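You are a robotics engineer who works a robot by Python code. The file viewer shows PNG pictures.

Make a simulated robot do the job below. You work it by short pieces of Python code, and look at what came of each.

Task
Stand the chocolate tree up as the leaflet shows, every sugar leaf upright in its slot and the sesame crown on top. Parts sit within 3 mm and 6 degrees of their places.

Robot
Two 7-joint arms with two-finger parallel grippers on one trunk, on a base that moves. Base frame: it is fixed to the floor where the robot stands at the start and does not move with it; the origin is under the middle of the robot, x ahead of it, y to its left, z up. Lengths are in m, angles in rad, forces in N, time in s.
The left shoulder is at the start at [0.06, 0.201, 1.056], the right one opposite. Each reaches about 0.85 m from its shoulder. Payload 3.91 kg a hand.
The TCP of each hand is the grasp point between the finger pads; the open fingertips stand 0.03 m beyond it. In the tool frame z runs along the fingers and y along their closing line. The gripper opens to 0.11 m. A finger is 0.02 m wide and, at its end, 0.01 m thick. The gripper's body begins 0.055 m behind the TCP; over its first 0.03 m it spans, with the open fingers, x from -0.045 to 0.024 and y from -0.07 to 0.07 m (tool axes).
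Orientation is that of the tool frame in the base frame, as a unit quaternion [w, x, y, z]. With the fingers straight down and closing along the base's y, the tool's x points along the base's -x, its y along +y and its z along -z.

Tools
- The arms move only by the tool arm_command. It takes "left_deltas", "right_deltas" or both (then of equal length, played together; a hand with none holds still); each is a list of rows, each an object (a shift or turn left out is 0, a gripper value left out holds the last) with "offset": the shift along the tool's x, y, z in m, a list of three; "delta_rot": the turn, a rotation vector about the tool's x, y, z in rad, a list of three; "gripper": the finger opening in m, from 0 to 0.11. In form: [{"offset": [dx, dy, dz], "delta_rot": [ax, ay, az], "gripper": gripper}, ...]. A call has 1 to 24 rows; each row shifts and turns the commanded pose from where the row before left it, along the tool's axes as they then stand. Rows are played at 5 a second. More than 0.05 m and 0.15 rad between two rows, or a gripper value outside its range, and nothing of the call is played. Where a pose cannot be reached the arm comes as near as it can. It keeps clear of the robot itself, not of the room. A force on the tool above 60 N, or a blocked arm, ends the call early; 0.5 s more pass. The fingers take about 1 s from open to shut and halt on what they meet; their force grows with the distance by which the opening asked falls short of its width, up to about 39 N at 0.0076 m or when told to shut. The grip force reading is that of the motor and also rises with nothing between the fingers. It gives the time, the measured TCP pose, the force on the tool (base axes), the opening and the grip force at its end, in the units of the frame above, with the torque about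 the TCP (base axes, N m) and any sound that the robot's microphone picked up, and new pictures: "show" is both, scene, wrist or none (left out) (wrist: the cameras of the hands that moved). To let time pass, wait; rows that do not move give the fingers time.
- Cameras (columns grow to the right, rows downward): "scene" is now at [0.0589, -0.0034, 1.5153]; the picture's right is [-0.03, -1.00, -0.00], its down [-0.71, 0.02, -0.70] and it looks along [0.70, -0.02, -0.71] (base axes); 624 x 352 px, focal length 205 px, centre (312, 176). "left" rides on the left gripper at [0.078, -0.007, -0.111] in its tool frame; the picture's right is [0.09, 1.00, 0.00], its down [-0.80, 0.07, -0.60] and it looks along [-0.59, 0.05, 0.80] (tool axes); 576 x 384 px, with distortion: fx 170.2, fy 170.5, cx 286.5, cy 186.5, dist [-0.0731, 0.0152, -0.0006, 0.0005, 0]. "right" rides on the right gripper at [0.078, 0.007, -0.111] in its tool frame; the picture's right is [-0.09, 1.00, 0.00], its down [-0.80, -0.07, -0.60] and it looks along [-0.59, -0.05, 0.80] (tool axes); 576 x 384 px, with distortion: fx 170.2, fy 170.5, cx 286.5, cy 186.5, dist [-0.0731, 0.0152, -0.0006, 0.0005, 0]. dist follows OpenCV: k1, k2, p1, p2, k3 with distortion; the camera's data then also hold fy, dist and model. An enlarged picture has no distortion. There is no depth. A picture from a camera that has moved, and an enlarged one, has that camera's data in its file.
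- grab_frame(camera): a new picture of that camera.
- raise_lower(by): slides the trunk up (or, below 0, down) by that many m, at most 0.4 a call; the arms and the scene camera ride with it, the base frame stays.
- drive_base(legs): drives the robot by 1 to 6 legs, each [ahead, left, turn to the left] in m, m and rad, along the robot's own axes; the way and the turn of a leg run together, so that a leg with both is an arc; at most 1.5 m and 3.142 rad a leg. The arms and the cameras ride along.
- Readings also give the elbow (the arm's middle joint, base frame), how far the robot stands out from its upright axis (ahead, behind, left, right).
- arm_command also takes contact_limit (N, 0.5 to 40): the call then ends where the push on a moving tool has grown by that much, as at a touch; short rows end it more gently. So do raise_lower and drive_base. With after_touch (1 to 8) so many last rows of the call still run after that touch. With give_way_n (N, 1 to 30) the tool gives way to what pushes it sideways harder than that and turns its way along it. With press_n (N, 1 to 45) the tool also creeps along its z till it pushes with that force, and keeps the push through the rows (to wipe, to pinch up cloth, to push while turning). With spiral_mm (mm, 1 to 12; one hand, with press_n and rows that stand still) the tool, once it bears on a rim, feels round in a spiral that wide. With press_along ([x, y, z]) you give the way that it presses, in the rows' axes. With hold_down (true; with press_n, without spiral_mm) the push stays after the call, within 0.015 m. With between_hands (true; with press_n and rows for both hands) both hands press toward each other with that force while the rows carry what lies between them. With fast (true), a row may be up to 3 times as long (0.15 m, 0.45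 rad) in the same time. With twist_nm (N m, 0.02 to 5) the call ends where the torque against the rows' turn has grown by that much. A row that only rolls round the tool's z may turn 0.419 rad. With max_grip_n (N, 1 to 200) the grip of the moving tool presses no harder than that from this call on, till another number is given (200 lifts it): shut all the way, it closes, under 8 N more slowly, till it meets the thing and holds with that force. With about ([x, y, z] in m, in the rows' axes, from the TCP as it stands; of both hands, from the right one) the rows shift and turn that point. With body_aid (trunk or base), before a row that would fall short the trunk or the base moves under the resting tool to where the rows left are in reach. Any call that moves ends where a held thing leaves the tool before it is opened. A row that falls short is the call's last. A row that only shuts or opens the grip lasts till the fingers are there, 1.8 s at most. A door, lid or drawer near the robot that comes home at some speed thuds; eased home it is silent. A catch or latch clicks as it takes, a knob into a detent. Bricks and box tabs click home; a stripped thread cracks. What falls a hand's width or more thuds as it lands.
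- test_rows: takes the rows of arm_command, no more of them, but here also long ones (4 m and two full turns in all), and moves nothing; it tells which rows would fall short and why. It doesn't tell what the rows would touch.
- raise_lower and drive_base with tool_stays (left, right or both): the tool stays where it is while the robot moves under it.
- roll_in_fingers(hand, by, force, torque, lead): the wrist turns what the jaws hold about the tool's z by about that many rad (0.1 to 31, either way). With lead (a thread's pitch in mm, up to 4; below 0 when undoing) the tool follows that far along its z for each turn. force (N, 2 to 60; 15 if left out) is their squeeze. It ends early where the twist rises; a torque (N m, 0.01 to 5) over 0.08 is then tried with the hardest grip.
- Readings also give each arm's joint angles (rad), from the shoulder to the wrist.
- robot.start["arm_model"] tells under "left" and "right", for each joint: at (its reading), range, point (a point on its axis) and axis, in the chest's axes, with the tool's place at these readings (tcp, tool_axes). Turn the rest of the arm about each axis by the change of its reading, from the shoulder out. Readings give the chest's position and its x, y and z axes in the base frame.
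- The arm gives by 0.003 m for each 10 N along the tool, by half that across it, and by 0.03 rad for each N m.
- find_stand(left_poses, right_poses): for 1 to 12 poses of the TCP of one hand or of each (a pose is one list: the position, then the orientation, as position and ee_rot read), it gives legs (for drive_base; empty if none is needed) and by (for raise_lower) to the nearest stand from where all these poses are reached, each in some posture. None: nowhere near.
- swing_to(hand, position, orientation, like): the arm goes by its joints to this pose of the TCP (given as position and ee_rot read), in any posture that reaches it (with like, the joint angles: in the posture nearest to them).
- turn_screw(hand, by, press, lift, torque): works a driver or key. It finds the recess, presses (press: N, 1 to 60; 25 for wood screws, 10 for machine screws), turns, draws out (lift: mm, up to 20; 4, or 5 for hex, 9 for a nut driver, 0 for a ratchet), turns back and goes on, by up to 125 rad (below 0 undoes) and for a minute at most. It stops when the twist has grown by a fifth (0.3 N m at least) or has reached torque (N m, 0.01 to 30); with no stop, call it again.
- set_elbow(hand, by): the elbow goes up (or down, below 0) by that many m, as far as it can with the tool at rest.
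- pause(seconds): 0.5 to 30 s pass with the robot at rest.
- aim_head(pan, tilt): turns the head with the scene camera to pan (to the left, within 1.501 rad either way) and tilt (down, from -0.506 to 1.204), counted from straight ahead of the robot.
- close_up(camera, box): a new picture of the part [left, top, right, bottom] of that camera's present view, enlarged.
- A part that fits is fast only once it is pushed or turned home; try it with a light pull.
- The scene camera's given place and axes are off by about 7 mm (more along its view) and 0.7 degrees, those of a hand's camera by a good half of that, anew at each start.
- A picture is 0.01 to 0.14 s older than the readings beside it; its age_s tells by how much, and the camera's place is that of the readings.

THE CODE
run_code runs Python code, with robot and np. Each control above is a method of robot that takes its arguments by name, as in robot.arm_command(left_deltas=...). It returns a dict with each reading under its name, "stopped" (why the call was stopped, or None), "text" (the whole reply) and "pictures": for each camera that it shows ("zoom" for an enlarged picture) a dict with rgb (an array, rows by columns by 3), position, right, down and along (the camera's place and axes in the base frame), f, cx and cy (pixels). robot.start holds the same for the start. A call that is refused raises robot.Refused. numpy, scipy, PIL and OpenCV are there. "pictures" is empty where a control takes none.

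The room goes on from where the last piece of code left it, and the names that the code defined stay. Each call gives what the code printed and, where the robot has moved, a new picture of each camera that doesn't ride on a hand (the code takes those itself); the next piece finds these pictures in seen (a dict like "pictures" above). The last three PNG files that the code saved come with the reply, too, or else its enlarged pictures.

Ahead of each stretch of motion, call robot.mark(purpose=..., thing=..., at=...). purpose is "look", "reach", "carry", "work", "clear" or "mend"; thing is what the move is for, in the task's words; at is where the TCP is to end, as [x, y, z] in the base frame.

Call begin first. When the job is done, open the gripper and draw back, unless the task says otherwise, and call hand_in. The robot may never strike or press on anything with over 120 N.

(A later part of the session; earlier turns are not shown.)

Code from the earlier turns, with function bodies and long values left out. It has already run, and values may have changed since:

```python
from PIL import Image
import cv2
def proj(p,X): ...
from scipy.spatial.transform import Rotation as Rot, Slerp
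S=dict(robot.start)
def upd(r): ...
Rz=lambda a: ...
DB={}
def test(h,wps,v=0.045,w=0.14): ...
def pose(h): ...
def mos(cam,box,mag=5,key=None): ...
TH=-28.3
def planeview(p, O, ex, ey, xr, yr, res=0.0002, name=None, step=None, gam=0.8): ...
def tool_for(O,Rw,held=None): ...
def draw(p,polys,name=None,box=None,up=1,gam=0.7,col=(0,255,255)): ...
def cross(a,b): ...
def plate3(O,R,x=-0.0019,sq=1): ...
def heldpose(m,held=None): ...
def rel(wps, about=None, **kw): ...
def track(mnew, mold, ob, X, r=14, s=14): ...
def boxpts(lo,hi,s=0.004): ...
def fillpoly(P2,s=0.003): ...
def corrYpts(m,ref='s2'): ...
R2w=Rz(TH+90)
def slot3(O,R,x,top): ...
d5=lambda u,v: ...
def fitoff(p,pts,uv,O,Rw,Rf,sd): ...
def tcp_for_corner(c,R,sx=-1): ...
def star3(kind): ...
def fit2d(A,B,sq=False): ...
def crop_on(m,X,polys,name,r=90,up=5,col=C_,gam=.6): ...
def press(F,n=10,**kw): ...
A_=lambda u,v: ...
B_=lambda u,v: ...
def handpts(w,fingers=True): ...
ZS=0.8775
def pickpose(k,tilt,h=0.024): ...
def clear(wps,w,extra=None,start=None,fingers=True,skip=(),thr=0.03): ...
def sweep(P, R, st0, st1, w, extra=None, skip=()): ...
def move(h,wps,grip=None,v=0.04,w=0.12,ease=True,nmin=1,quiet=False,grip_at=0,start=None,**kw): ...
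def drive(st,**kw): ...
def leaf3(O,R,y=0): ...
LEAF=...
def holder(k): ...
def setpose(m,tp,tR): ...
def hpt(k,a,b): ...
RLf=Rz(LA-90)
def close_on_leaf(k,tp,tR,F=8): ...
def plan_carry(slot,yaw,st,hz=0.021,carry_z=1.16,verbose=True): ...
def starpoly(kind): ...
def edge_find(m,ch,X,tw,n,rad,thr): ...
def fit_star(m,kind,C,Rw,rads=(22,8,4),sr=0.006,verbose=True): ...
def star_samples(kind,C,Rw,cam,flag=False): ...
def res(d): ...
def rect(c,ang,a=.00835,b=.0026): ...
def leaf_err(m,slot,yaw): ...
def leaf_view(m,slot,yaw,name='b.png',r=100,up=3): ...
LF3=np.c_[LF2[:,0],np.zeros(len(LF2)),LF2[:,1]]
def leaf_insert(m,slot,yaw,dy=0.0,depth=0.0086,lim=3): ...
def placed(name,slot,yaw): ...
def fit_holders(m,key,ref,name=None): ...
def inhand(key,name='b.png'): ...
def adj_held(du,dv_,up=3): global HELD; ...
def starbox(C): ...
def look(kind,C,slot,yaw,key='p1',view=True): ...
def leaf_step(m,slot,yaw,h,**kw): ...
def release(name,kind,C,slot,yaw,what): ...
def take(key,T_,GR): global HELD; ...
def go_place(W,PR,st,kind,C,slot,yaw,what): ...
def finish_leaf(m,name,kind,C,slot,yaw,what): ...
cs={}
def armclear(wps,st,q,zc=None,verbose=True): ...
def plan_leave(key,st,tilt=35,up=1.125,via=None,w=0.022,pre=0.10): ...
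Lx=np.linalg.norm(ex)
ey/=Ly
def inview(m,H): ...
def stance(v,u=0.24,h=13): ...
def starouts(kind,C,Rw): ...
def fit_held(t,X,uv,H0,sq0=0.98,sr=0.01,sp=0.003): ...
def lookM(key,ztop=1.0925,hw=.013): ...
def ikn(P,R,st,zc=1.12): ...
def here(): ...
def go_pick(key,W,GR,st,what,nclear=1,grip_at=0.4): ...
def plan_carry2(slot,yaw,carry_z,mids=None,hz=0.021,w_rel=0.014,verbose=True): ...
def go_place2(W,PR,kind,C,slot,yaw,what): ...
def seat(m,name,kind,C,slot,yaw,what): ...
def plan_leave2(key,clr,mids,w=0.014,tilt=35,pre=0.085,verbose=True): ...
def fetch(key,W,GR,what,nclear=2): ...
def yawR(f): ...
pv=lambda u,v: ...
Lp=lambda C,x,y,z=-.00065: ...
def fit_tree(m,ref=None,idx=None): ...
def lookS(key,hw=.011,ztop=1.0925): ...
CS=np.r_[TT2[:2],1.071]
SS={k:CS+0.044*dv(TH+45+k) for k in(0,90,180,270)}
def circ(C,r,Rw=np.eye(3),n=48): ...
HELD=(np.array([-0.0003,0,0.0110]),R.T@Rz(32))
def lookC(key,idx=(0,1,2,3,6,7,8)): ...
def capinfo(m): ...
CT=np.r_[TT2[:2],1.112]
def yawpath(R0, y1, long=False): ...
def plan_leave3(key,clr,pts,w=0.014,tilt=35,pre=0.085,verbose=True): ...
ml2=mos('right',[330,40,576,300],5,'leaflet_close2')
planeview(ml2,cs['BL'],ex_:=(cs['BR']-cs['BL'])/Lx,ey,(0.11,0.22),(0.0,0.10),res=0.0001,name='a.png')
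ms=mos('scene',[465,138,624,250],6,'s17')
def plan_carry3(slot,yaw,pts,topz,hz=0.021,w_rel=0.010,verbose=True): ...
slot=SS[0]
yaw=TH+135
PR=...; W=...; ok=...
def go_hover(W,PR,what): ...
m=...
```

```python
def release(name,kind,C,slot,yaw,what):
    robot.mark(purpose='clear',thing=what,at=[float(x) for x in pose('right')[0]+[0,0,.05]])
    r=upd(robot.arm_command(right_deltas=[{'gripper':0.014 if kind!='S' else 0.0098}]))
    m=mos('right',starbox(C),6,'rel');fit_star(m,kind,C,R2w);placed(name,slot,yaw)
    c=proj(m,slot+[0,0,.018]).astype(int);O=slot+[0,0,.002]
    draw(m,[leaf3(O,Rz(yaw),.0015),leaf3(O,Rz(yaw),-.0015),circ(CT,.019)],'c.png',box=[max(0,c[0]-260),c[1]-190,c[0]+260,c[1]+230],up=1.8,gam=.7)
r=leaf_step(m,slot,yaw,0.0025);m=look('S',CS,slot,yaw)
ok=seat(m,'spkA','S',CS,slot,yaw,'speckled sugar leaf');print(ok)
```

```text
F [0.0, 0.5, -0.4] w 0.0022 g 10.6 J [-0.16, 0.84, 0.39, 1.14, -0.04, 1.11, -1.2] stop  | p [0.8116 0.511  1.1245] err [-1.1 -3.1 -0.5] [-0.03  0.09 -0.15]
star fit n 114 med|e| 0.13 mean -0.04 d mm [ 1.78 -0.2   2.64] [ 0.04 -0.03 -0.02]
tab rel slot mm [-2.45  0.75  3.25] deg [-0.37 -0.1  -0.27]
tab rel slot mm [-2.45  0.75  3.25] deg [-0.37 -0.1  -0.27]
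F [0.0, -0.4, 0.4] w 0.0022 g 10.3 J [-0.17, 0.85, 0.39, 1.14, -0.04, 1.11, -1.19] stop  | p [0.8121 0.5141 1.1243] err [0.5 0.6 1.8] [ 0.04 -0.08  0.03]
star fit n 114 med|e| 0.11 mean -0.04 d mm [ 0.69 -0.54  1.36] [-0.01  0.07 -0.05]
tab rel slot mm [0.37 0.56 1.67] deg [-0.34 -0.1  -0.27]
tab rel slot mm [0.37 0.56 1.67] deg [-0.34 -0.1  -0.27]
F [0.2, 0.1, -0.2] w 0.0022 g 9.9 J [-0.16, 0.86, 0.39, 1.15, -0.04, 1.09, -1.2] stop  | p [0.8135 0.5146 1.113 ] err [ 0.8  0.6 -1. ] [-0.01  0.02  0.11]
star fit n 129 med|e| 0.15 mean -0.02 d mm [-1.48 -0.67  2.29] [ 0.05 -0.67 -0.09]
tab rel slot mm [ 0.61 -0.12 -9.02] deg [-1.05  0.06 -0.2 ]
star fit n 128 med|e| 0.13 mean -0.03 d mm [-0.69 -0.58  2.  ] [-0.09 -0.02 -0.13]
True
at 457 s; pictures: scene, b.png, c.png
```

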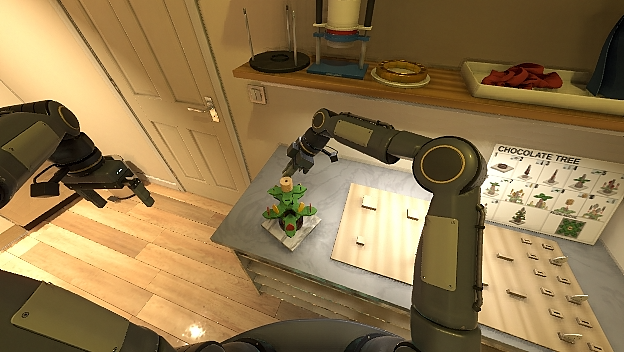

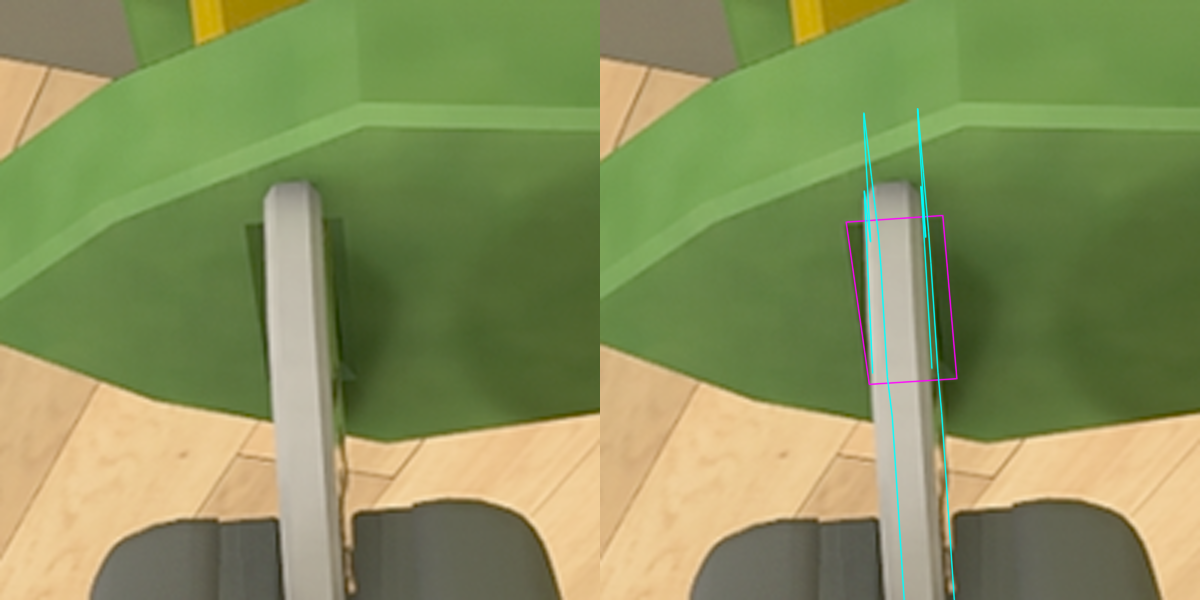

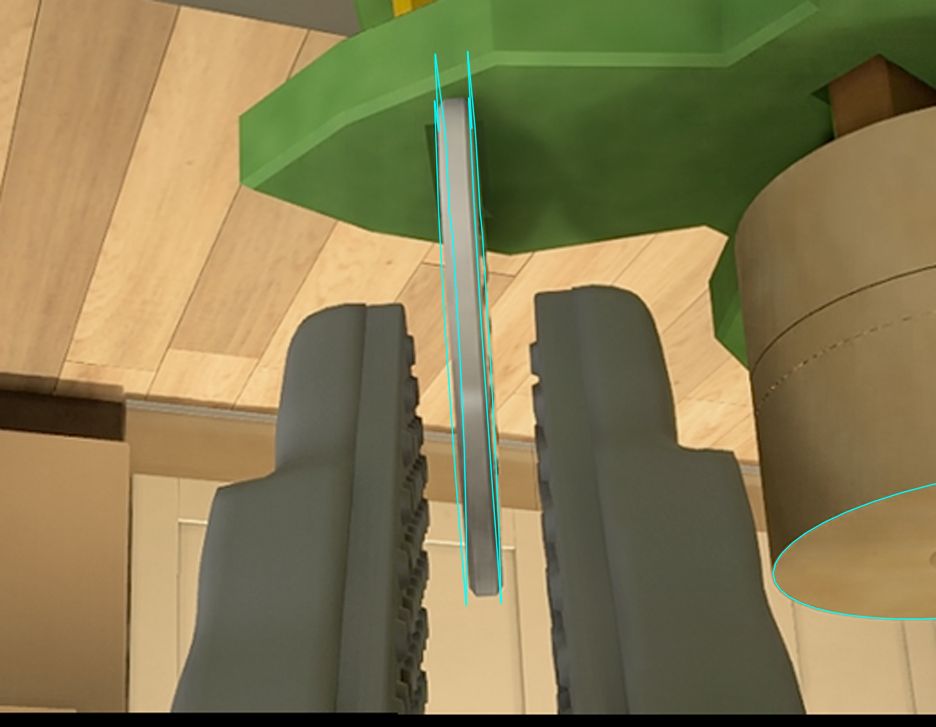

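```python
def close_on_leaf(k,tp,tR,F=8):
    O=np.r_[LEAF[k][:2],ZS];dy=(tR.T@(O+[0,0,.024]-tp))[1]
    r=upd(robot.arm_command(right_deltas=[{'offset':[0,float(dy),0],'gripper':0.012}],max_grip_n=F))
    r=upd(robot.arm_command(right_deltas=[{'gripper':0.0005}],max_grip_n=F));print('grip w',S['right_grip_width'],'g',S['right_grasp_force'],'F',S['right_ft_force'])
    assert S['right_grasp_force']>3 and S['right_grip_width']<0.0032
    o=tR.T@(O-tp);o[1]=0
    up=tR.T@np.array([0,0,1.]);up[1]=0;up/=np.linalg.norm(up);y=np.array([0,np.sign((tR.T@RLf[:,1])[1]),0])
    return o,np.array([np.cross(y,up),y,up]).T
def go_pick(key,W,GR,st,what,nclear=1,grip_at=0.4):
    G,Rg=GR
    if nclear:
        r=move('right',W[:nclear],v=0.018,quiet=True)
        if r['stopped']: return
    robot.mark(purpose='reach',thing=what,at=[float(x) for x in G])
    r=move('right',W[nclear:]+[(G+[0,0,0.038],Rg)],grip=0.022,grip_at=grip_at,v=0.04,w=0.13)
    if r['stopped']: return
    m=mos('right',[190,70,400,215],6,'hi'+key);tp,tR=fit_holders(m,key,'hi','a.png')
    print('tool vs plan',(RLf.T@(tp-G)*1e3).round(2),np.degrees(RLf.T@Rot.from_matrix(tR@Rg.T).as_rotvec()).round(2));return tp,tR
key='R5';W,GR=plan_leave3(key,[(0,0,.042),(-0.002,-0.025,.052)],[((0.803,0.42,1.163),.07),((0.81,0.25,1.12),.30),((0.85,0.0,1.05),.64),((0.81,-0.30,1.015),.95)],w=0.010)
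```

```text
yaw 107 leave 83 {'capT': (0.0033, 0, [-0.007, 0.022, 0.008]), 'spkA': (0.0047, 2, [0.01, 0.005, 0.03]), 'table': (0.1082, 82), 'shelf': (0.041, 5)}
down 9 {'table': (0.0232, 8), 'lfR5': (0.011, 6, [0.001, -0.011, 0.024])}
every row is in reach
   [-0.19  0.84  0.39  1.05 -0.04  1.2  -1.17] e 0.000 m 0.81 [(0.61, 1.35), (0.67, 1.34), (0.79, 1.32), (0.78, 1.27)]
   [-0.15  0.78  0.4   1.11 -0.02  1.21 -1.2 ] e 0.000 m 0.79 [(0.6, 1.36), (0.66, 1.35), (0.79, 1.33), (0.78, 1.28)]
   [-0.04  0.55  0.35  1.42  0.03  1.01 -1.1 ] e 0.000 m 0.99 [(0.56, 1.39), (0.63, 1.37), (0.76, 1.33), (0.76, 1.27)]
   [ 0.07  0.19  0.08  1.9  -0.03  0.54 -0.63] e 0.000 m 0.75 [(0.47, 1.43), (0.54, 1.38), (0.7, 1.29), (0.73, 1.23)]
   [-0.21  0.35 -0.74  1.88 -0.65  0.27  0.73] e 0.000 m 0.77 [(0.5, 1.43), (0.57, 1.36), (0.73, 1.22), (0.77, 1.16)]
   [ 0.4   0.74 -0.81  1.19 -0.24  0.68  1.05] e 0.000 m 1.15 [(0.62, 1.32), (0.68, 1.28), (0.82, 1.18), (0.83, 1.13)]
   [ 0.73  0.92 -0.73  0.72 -0.11  0.92  1.02] e 0.001 m 0.68 [(0.64, 1.25), (0.7, 1.23), (0.84, 1.17), (0.84, 1.12)]
   [ 0.79  1.07 -0.71  0.69 -0.09  0.81  1.07] e 0.000 m 0.65 [(0.65, 1.2), (0.71, 1.17), (0.84, 1.09), (0.84, 1.03)]
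arm axis to shelf (np.float64(0.098), array([0.845, 0.376, 1.332]), array([0.812, 0.49 , 1.165]))
at 457 s; pictures: scene
```

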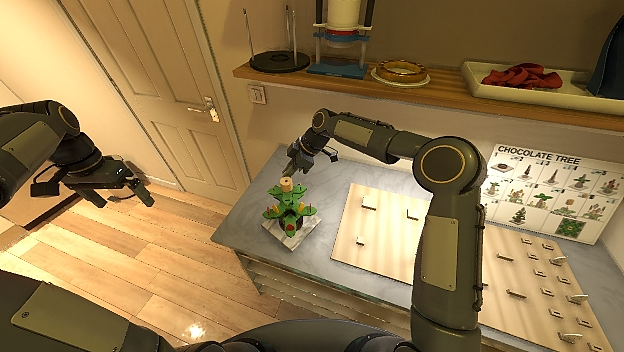

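```python
fetch(key,W,GR,'speckled sugar leaf')
```

```text
F [0.1, 0.2, 0.0] w 0.0219 g 0.0 J [0.77, 0.98, -0.68, 0.72, -0.14, 0.85, 1.05] stop  | p [ 0.7961 -0.4067  0.9607] err [ 1.8 -1.1  3.2] [-0.06  0.17  0.29]
holders n 4 rms 0.5 d [ 0.05  0.67 -2.1 ] [0.02 0.05 0.07]
tool vs plan [ 0.14  1.99 39.06] [-0.21 -0.07  0.36]
F [0.5, -0.1, -0.4] w 0.0219 g 0.1 J [0.78, 1.04, -0.68, 0.73, -0.14, 0.79, 1.1] stop  | p [ 0.7918 -0.4067  0.9208] err [-2.5 -1.   1.3] [ 0.19 -0.16 -0.25]
holders n 7 rms 0.67 d [ 1.6   1.19 -1.47] [-0.01  0.03  0.04]
tool vs plan [-0.   -0.9  -0.16] [ 0.1   0.2  -0.22]
grip w 0.0019 g 24.7 F [-1.1, 0.2, 0.9]
holders n 5 rms 0.26 d [ 1.49  0.07 -1.09] [0.   0.01 0.04]
moved while closing [-0.4  -0.25  0.34]
F [-0.5, 0.9, -0.1] w 0.0022 g 9.3 J [0.77, 0.99, -0.68, 0.74, -0.14, 0.82, 1.08] stop  | p [ 0.7938 -0.4061  0.9469] err [ 0.7 -1.1  1.5] [ 0.09 -0.56 -0.02]
at 472 s; pictures: scene, a.png, b.png
```

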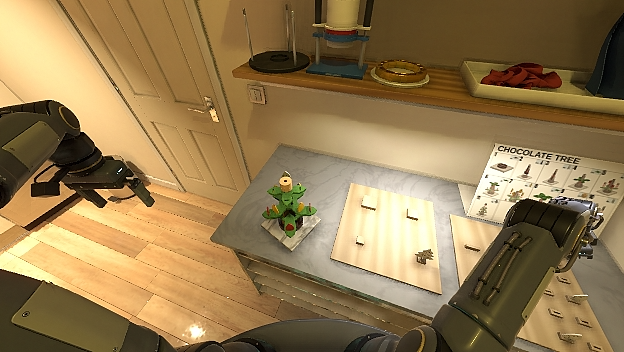

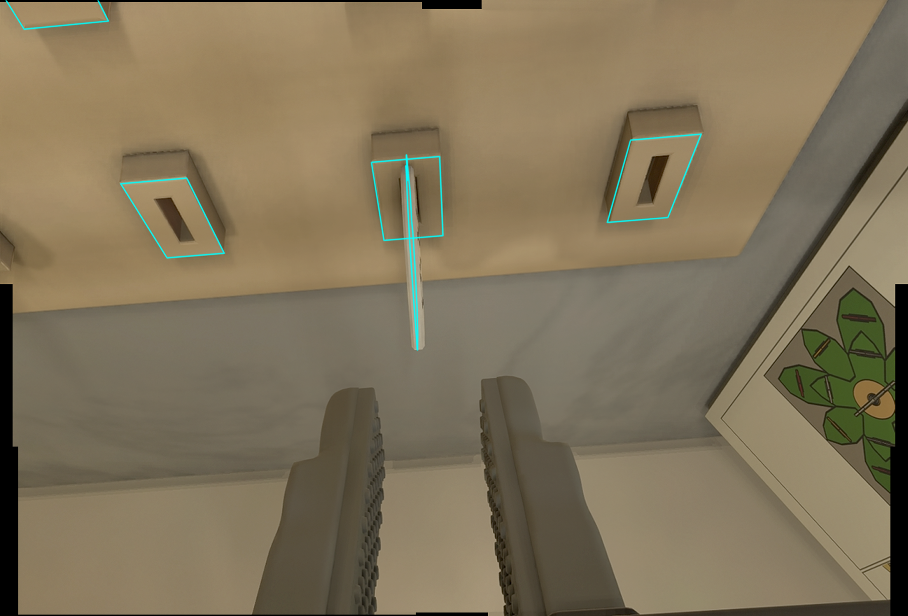

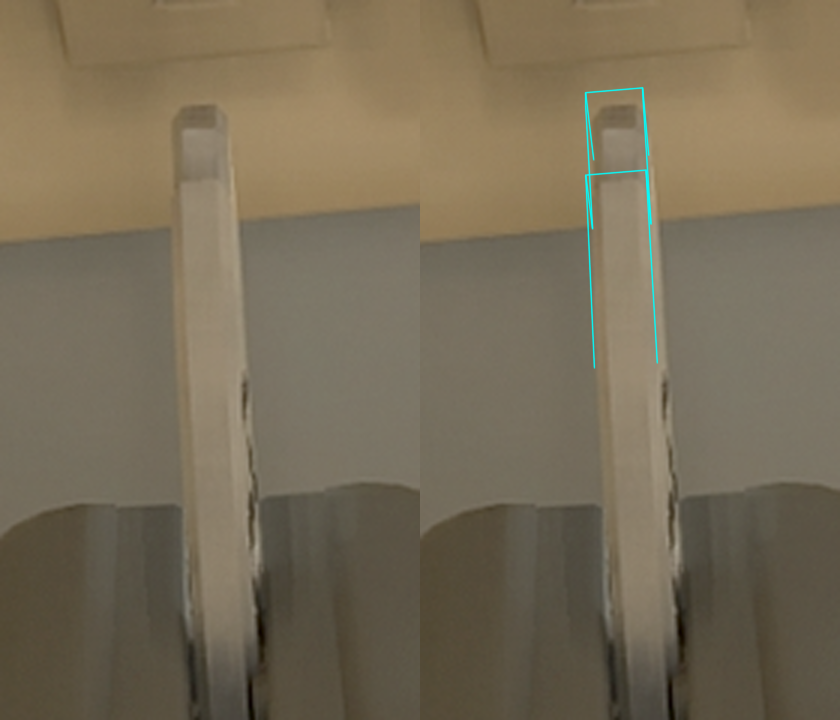

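```python
adj_held(5,10);slot=SS[180];yaw=TH+135
W,PR,ok=plan_carry3(slot,yaw,[((0.80,-0.35,1.0),.03),((0.85,0.0,1.05),.38),((0.80,0.25,1.12),.75),((0.738,0.43,1.163),.98)],1.163);print(ok)
def place_S(W,PR,slot,yaw,what='speckled sugar leaf'):
    r=go_hover(W,PR,what)
    if r['stopped']: return
    m=look('S',CS,slot,yaw,view=False);leaf_view(m,slot,yaw,'a.png');O,Rw=heldpose(m)
    if np.linalg.norm((O-slot)[:2])>0.006 or abs(O[2]-slot[2]-0.021)>0.005: print('off');return m
    r=leaf_step(m,slot,yaw,0.0025);return look('S',CS,slot,yaw)
if ok: m=place_S(W,PR,slot,yaw)
```

```text
carry 81 {'table': (0.0285, 0), 'capT': (0.0242, 80, [0.01, -0.012, 0.03])}
down 6 {'capT': (0.0029, 5, [-0.011, -0.022, 0.008]), 'table': (0.2161, 5), 'starS': (0.0133, 5, [0.01, 0.013, 0.027])}
every row is in reach
   [ 0.58  0.81 -0.72  1.02 -0.21  0.74  1.05] e 0.000 m 0.98 [(0.63, 1.3), (0.69, 1.25), (0.83, 1.17), (0.83, 1.11)]
   [-0.07  0.31 -0.58  1.89 -0.66  0.27  0.65] e 0.000 m 0.77 [(0.5, 1.43), (0.57, 1.36), (0.73, 1.22), (0.77, 1.16)]
   [ 0.25  0.2   0.25  1.87  0.07  0.64 -0.89] e 0.000 m 0.78 [(0.47, 1.43), (0.55, 1.38), (0.71, 1.29), (0.73, 1.23)]
   [-0.    0.49  0.48  1.56  0.02  1.03 -1.15] e 0.000 m 0.98 [(0.55, 1.4), (0.6, 1.38), (0.72, 1.33), (0.71, 1.27)]
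   [-0.13  0.61  0.48  1.45 -0.03  1.04 -1.1 ] e 0.000 m 0.97 [(0.57, 1.39), (0.62, 1.37), (0.71, 1.33), (0.7, 1.27)]
   [-0.09  0.66  0.47  1.54 -0.04  0.91 -1.14] e 0.000 m 1.09 [(0.58, 1.38), (0.63, 1.35), (0.71, 1.28), (0.7, 1.22)]
arm axis to shelf (np.float64(0.142), array([ 0.787, -0.211,  1.18 ]), array([ 0.8 , -0.35,  1.  ]))
True
F [-0.2, -0.1, -0.3] w 0.0022 g 9.5 J [-0.12, 0.64, 0.47, 1.5, -0.04, 0.96, -1.12] stop  | p [0.7314 0.4887 1.1339] err [1.4 2.  0.4] [ 0.23  0.38 -0.08]
star fit n 109 med|e| 0.15 mean -0.03 d mm [0.58 0.62 0.79] [-0.01 -0.02  0.02]
tab rel slot mm [ 2.24 -2.37 11.26] deg [ 0.28 -0.31 -0.06]
F [0.4, 0.1, 0.0] w 0.0022 g 9.9 J [-0.1, 0.64, 0.47, 1.52, -0.03, 0.94, -1.13] stop  | p [0.7305 0.4858 1.1247] err [ 0.7 -0.1 -0.4] [-0.05 -0.15  0.09]
star fit n 138 med|e| 0.21 mean -0.07 d mm [ 0.2  -0.3   1.39] [ 0.07  0.13 -0.07]
tab rel slot mm [-0.94 -0.17  2.93] deg [ 0.27 -0.34 -0.06]
at 482 s; pictures: scene, a.png, b.png
```

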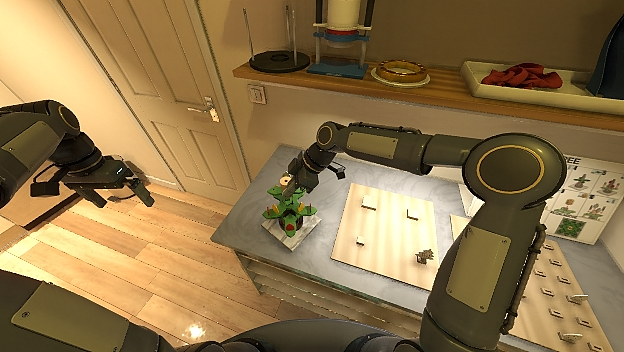

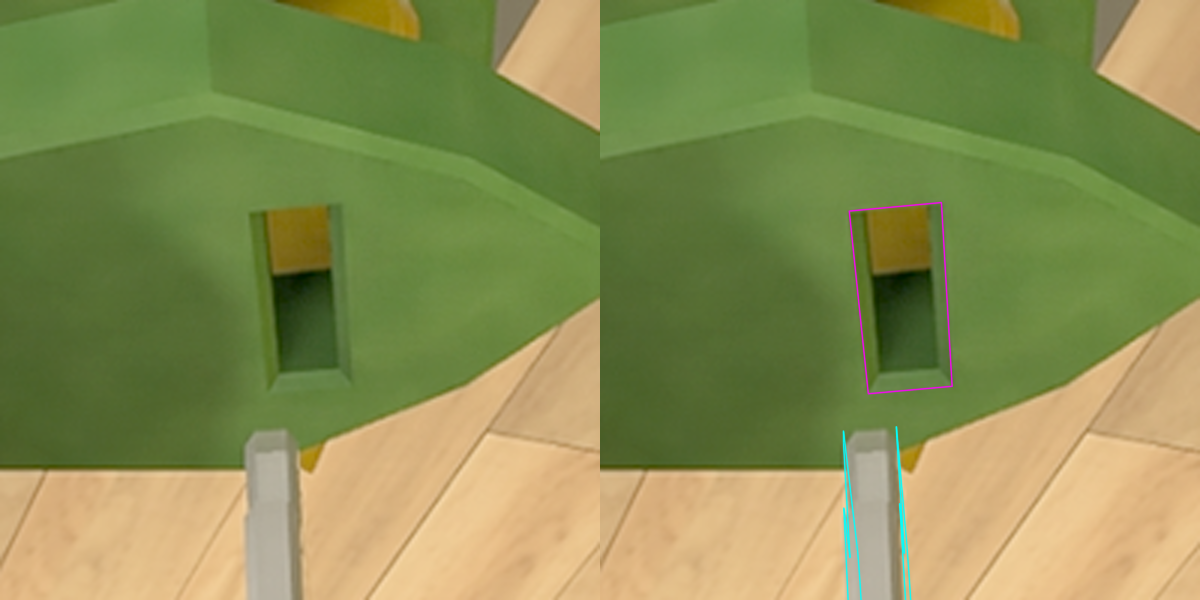

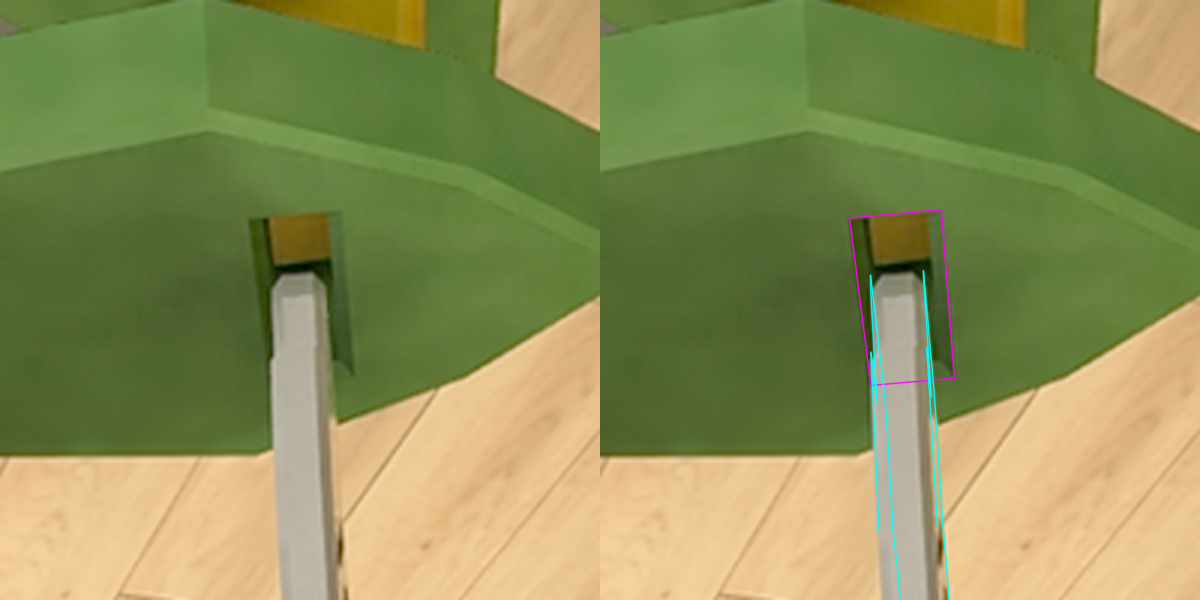

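```python
ok=seat(m,'spkB','S',CS,slot,yaw,'speckled sugar leaf');print(ok)
if ok: key='R3';W,GR=plan_leave3(key,[(0,0,.042),(0.004,-0.025,.052)],[((0.745,0.41,1.163),.04),((0.81,0.25,1.12),.27),((0.85,0.0,1.05),.62),((0.73,-0.28,1.015),.95)],w=0.010)
```

```text
tab rel slot mm [-0.94 -0.17  2.93] deg [ 0.27 -0.34 -0.06]
F [0.7, -0.1, 0.5] w 0.0022 g 9.5 J [-0.11, 0.65, 0.47, 1.53, -0.04, 0.94, -1.13] stop  | p [0.7308 0.4864 1.1222] err [ 0.8 -0.3 -0.7] [ 0.05  0.03 -0.02]
star fit n 141 med|e| 0.23 mean -0.08 d mm [-0.02 -0.28  2.49] [ 0.02  0.1  -0.06]
tab rel slot mm [-0.46 -0.43  1.44] deg [ 0.27 -0.34 -0.07]
tab rel slot mm [-0.46 -0.43  1.44] deg [ 0.27 -0.34 -0.07]
F [0.1, 0.2, -0.9] w 0.0022 g 9.4 J [-0.1, 0.66, 0.47, 1.54, -0.04, 0.91, -1.14] stop  | p [0.7305 0.4853 1.1122] err [ 0.2 -1.4  0. ] [-0.07  0.03 -0.1 ]
star fit n 145 med|e| 0.19 mean -0.06 d mm [-2.21  1.25  2.3 ] [ 0.05  0.05 -0.86]
tab rel slot mm [ 0.58 -0.19 -8.75] deg [ 0.25 -0.3  -0.97]
star fit n 146 med|e| 0.21 mean -0.07 d mm [-1.15  0.46  1.9 ] [ 0.01  0.11 -0.91]
True
yaw 107 leave 83 {'capT': (0.0035, 0, [-0.011, -0.022, 0.008]), 'spkB': (0.0045, 2, [0.01, -0.005, 0.027]), 'table': (0.1082, 82)}
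down 9 {'table': (0.0232, 8), 'lfR3': (0.011, 6, [0.001, -0.011, 0.024])}
every row is in reach
   [-0.12  0.62  0.48  1.47 -0.03  1.02 -1.1 ] e 0.000 m 0.99 [(0.57, 1.39), (0.62, 1.37), (0.71, 1.32), (0.7, 1.26)]
   [-0.07  0.57  0.49  1.48 -0.01  1.06 -1.14] e 0.000 m 0.94 [(0.56, 1.39), (0.61, 1.37), (0.72, 1.33), (0.7, 1.27)]
   [ 0.04  0.45  0.46  1.59  0.04  1.01 -1.14] e 0.000 m 1.00 [(0.54, 1.41), (0.6, 1.38), (0.72, 1.33), (0.71, 1.27)]
   [ 0.21  0.21  0.21  1.86  0.03  0.61 -0.79] e 0.000 m 0.79 [(0.47, 1.43), (0.55, 1.38), (0.71, 1.29), (0.73, 1.23)]
   [-0.11  0.32 -0.64  1.89 -0.61  0.26  0.6 ] e 0.001 m 0.77 [(0.5, 1.43), (0.57, 1.36), (0.73, 1.22), (0.77, 1.16)]
   [ 0.28  0.58 -0.94  1.55 -0.32  0.49  1.07] e 0.000 m 1.11 [(0.58, 1.37), (0.63, 1.31), (0.74, 1.18), (0.75, 1.13)]
   [ 0.64  0.65 -0.8   1.3  -0.18  0.57  0.96] e 0.000 m 1.26 [(0.59, 1.33), (0.63, 1.28), (0.72, 1.17), (0.72, 1.12)]
   [ 0.73  0.82 -0.76  1.28 -0.13  0.43  1.  ] e 0.000 m 1.24 [(0.62, 1.28), (0.65, 1.22), (0.72, 1.09), (0.72, 1.03)]
arm axis to shelf (np.float64(0.169), array([0.763, 0.294, 1.331]), array([0.745, 0.41 , 1.163]))
at 485 s; pictures: scene, b.png, c.png
```

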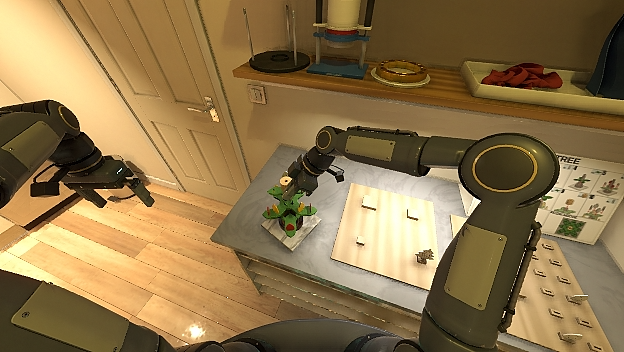

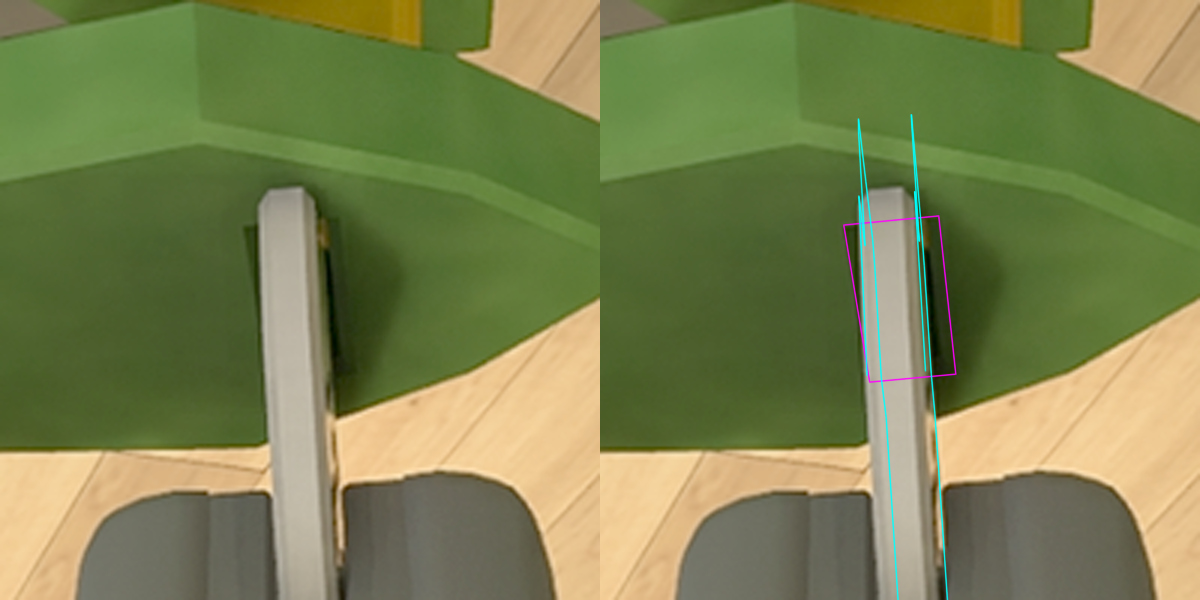

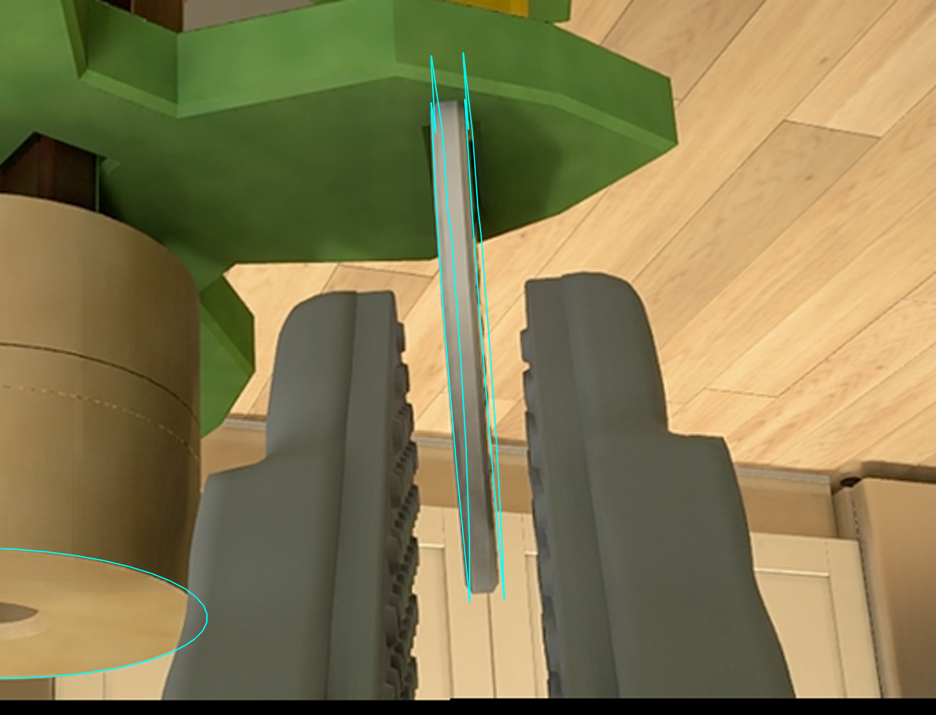

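```python
fetch(key,W,GR,'speckled sugar leaf')
```

```text
F [0.6, -0.6, -0.5] w 0.0222 g 0.0 J [0.74, 0.7, -0.69, 1.3, -0.29, 0.49, 1.05] stop  | p [ 0.6738 -0.39    0.9612] err [-1.8 -1.9  3.7] [-0.2   0.24  0.26]
holders n 6 rms 0.45 d [ 0.77 -0.24 -1.76] [ 0.01 -0.    0.05]
tool vs plan [ 2.28 -0.62 39.93] [-0.2  -0.22  0.31]
F [0.5, -0.6, 1.3] w 0.0222 g 0.1 J [0.76, 0.78, -0.69, 1.3, -0.27, 0.43, 1.1] stop  | p [ 0.6746 -0.387   0.9212] err [-1.   1.1  1.7] [ 0.08 -0.11 -0.21]
holders n 7 rms 0.33 d [ 0.88 -1.43 -2.11] [-0.02 -0.04 -0.02]
tool vs plan [ 0.33 -0.06 -0.43] [ 0.14  0.08 -0.23]
grip w 0.0016 g 38.8 F [-1.0, 0.3, 0.8]
holders n 4 rms 0.11 d [ 0.19 -0.37 -1.95] [ 0.01 -0.03 -0.01]
moved while closing [ 0.18 -0.25  0.3 ]
F [0.9, 0.1, 0.2] w 0.0019 g 10.2 J [0.74, 0.73, -0.7, 1.31, -0.27, 0.46, 1.08] stop  | p [ 0.674  -0.3863  0.9469] err [-1.4  1.5  0.6] [-0.07  0.04  0.04]
at 500 s; pictures: scene, a.png, b.png
```

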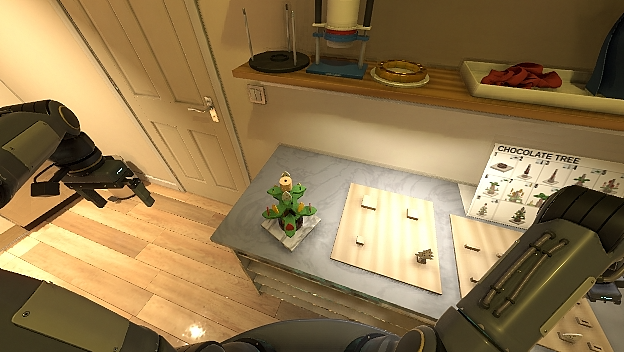

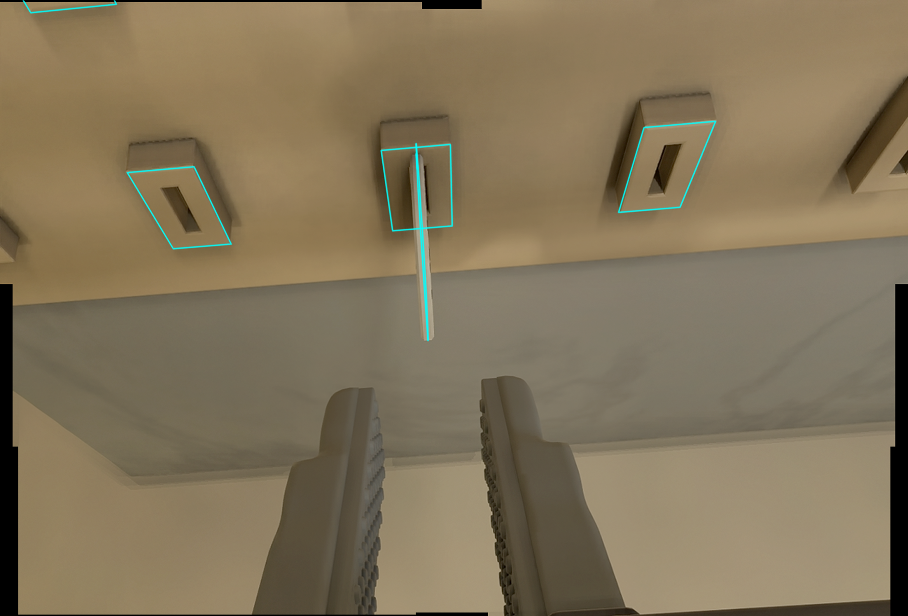

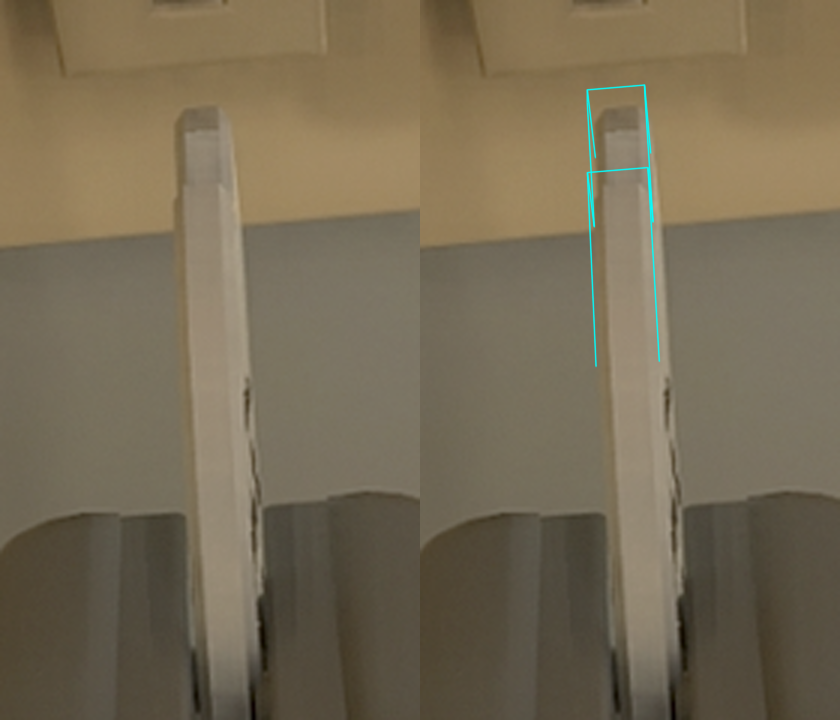

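```python
adj_held(5,15);slot=SS[90];yaw=TH+45
W,PR,ok=plan_carry3(slot,yaw,[((0.70,-0.34,1.0),.03),((0.83,0.0,1.06),.45),((0.79,0.28,1.15),.85),((0.745,0.46,1.192),1)],1.19);print(ok)
if ok: m=place_S(W,PR,slot,yaw)
```

```text
carry 87 {'table': (0.0288, 0), 'capT': (0.0264, 84, [0.015, 0.0, 0.053])}
down 8 {'table': (0.2159, 7), 'capT': (0.0029, 7, [-0.011, -0.022, 0.008]), 'starS': (0.0109, 7, [0.01, 0.013, 0.03])}
every row is in reach
   [ 0.55  0.6  -0.77  1.41 -0.35  0.53  1.11] e 0.000 m 1.24 [(0.58, 1.35), (0.63, 1.29), (0.73, 1.17), (0.73, 1.11)]
   [-0.47  0.42 -0.95  1.88 -0.78  0.47  1.28] e 0.000 m 0.77 [(0.5, 1.43), (0.57, 1.37), (0.73, 1.23), (0.76, 1.17)]
   [-0.95  0.25 -0.64  1.92 -0.76  0.7   1.  ] e 0.000 m 0.73 [(0.43, 1.45), (0.49, 1.41), (0.63, 1.32), (0.67, 1.26)]
   [-1.06  0.47 -0.41  1.65 -0.57  0.83  0.88] e 0.000 m 1.00 [(0.43, 1.45), (0.48, 1.42), (0.58, 1.36), (0.61, 1.3)]
   [-1.07  0.7  -0.36  1.38 -0.51  0.92  0.92] e 0.000 m 1.09 [(0.43, 1.43), (0.47, 1.41), (0.56, 1.36), (0.6, 1.3)]
   [-1.08  0.78 -0.4   1.53 -0.55  0.7   1.04] e 0.000 m 1.13 [(0.43, 1.42), (0.47, 1.37), (0.56, 1.28), (0.6, 1.22)]
arm axis to shelf (np.float64(0.17), array([0.757, 0.077, 1.211]), array([0.83, 0.  , 1.06]))
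True
F [0.1, 0.3, -0.4] w 0.0019 g 10.3 J [-1.06, 0.75, -0.36, 1.48, -0.57, 0.77, 1.02] stop  | p [0.7478 0.5505 1.1358] err [4.2 0.  2.5] [ 0.1  -0.22  0.01]
star fit n 121 med|e| 0.26 mean -0.04 d mm [0.29 2.84 1.81] [ 0.11 -0.04 -0.99]
tab rel slot mm [ 5.43 -0.8  14.58] deg [ 0.13 -0.31 -0.98]
F [0.2, -0.4, -0.9] w 0.0019 g 10.5 J [-1.07, 0.75, -0.37, 1.54, -0.58, 0.72, 1.04] stop  | p [0.7407 0.5475 1.1207] err [-1.7 -2.1 -3. ] [-0.03  0.21  0.04]
star fit n 118 med|e| 0.14 mean -0.05 d mm [0.96 2.64 2.79] [ 0.08 -0.01 -0.76]
tab rel slot mm [-1.84 -1.33  0.35] deg [ 0.14 -0.07 -0.02]
at 509 s; pictures: scene, a.png, b.png
```

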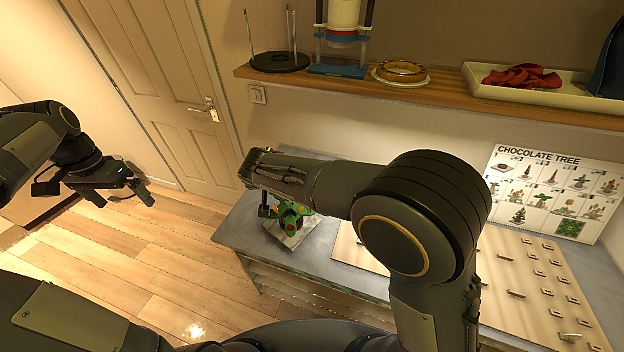

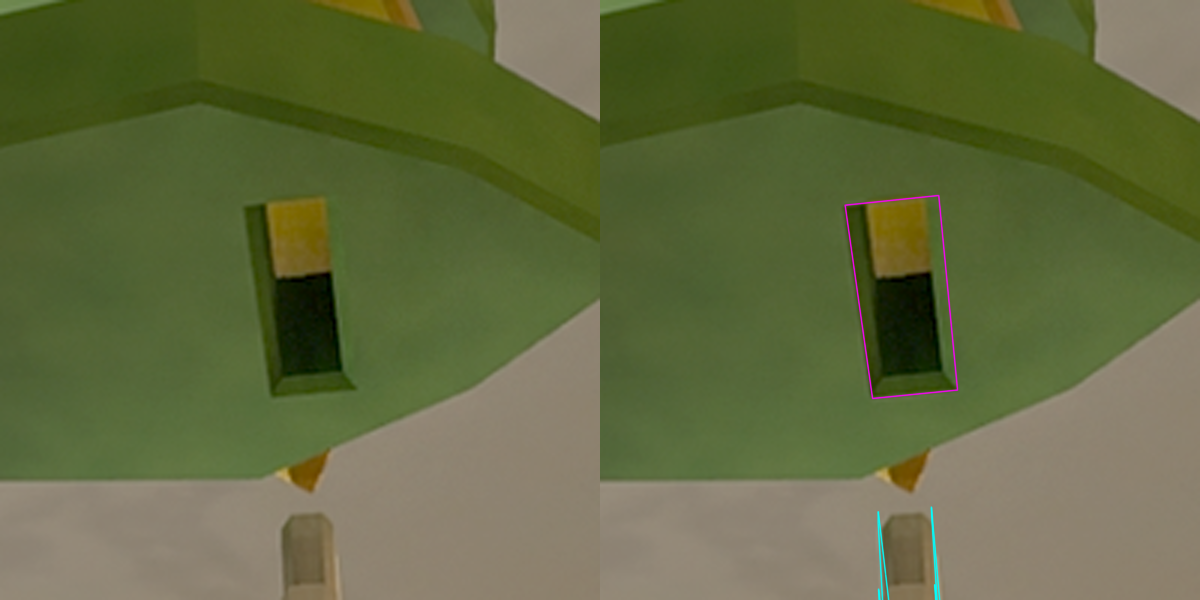

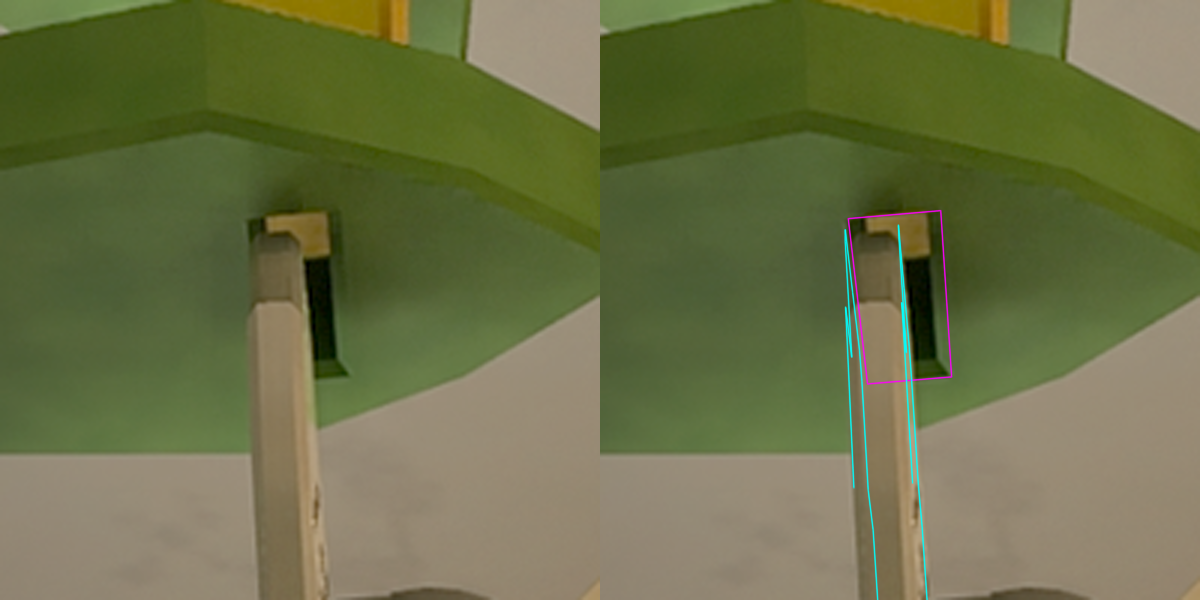

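```python
ok=seat(m,'spkC','S',CS,slot,yaw,'speckled sugar leaf');print(ok)
if ok: key='L1';W,GR=plan_leave3(key,[(0,0,.042),(0.0,-0.008,.06)],[((0.745,0.44,1.175),.02),((0.79,0.28,1.14),.15),((0.82,0.0,1.06),.55),((0.66,-0.22,1.02),.93)],w=0.010)
```

```text
tab rel slot mm [-1.84 -1.33  0.35] deg [ 0.14 -0.07 -0.02]
F [-0.4, -0.1, -0.2] w 0.0019 g 10.1 J [-1.06, 0.76, -0.36, 1.52, -0.58, 0.73, 1.03] stop  | p [0.7428 0.5485 1.1234] err [ 0.7 -0.8  2.1] [-0.11 -0.01  0.03]
star fit n 124 med|e| 0.17 mean -0.03 d mm [0.53 3.51 0.83] [ 0.1  -0.04 -0.86]
tab rel slot mm [ 0.29 -0.34  1.2 ] deg [ 0.05 -0.06 -0.09]
tab rel slot mm [ 0.29 -0.34  1.2 ] deg [ 0.05 -0.06 -0.09]
F [0.6, -0.2, 0.5] w 0.0019 g 10.4 J [-1.06, 0.77, -0.37, 1.53, -0.58, 0.7, 1.05] stop  | p [0.7433 0.5494 1.1128] err [ 0.9  0.7 -0.8] [-0.06  0.03 -0.01]
star fit n 127 med|e| 0.23 mean -0.06 d mm [0.6  2.03 1.83] [ 0.19 -0.01 -0.4 ]
tab rel slot mm [ 0.66  0.19 -8.39] deg [ 0.09 -0.03  0.36]
star fit n 127 med|e| 0.2 mean -0.05 d mm [2.31 2.2  2.36] [ 0.12 -0.08 -0.77]
True
yaw 18 leave 87 {'capT': (0.004, 0, [-0.011, -0.022, 0.008]), 'spkC': (0.0041, 1, [-0.007, -0.005, 0.024]), 'starS': (0.0106, 0, [0.01, 0.013, 0.03]), 'table': (0.1082, 86)}
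down 9 {'table': (0.0232, 8), 'lfL1': (0.011, 6, [0.001, -0.011, 0.024])}
every row is in reach
   [-1.06  0.72 -0.34  1.47 -0.55  0.82  0.98] e 0.000 m 1.19 [(0.44, 1.43), (0.48, 1.39), (0.56, 1.32), (0.6, 1.26)]
   [-1.06  0.68 -0.34  1.46 -0.55  0.85  0.95] e 0.000 m 1.15 [(0.43, 1.43), (0.48, 1.4), (0.56, 1.34), (0.6, 1.28)]
   [-1.04  0.44 -0.42  1.73 -0.63  0.78  0.94] e 0.000 m 0.92 [(0.43, 1.45), (0.48, 1.42), (0.58, 1.34), (0.61, 1.29)]
   [-0.91  0.27 -0.62  1.95 -0.78  0.66  1.01] e 0.000 m 0.71 [(0.43, 1.45), (0.5, 1.41), (0.63, 1.31), (0.67, 1.25)]
   [-0.48  0.39 -0.94  1.92 -0.84  0.47  1.31] e 0.000 m 0.74 [(0.49, 1.44), (0.56, 1.37), (0.72, 1.23), (0.75, 1.17)]
   [ 0.    0.4  -1.11  1.9  -0.71  0.41  1.45] e 0.000 m 0.75 [(0.53, 1.41), (0.57, 1.34), (0.67, 1.19), (0.67, 1.13)]
   [ 0.43  0.37 -0.98  1.86 -0.61  0.3   1.26] e 0.000 m 0.80 [(0.52, 1.4), (0.55, 1.33), (0.6, 1.17), (0.6, 1.12)]
   [ 0.59  0.63 -0.91  1.84 -0.54  0.06  1.33] e 0.000 m 0.81 [(0.59, 1.34), (0.59, 1.26), (0.6, 1.09), (0.6, 1.03)]
arm axis to shelf (np.float64(0.179), array([0.747, 0.076, 1.212]), array([0.82, 0.  , 1.06]))
at 512 s; pictures: scene, b.png, c.png
```

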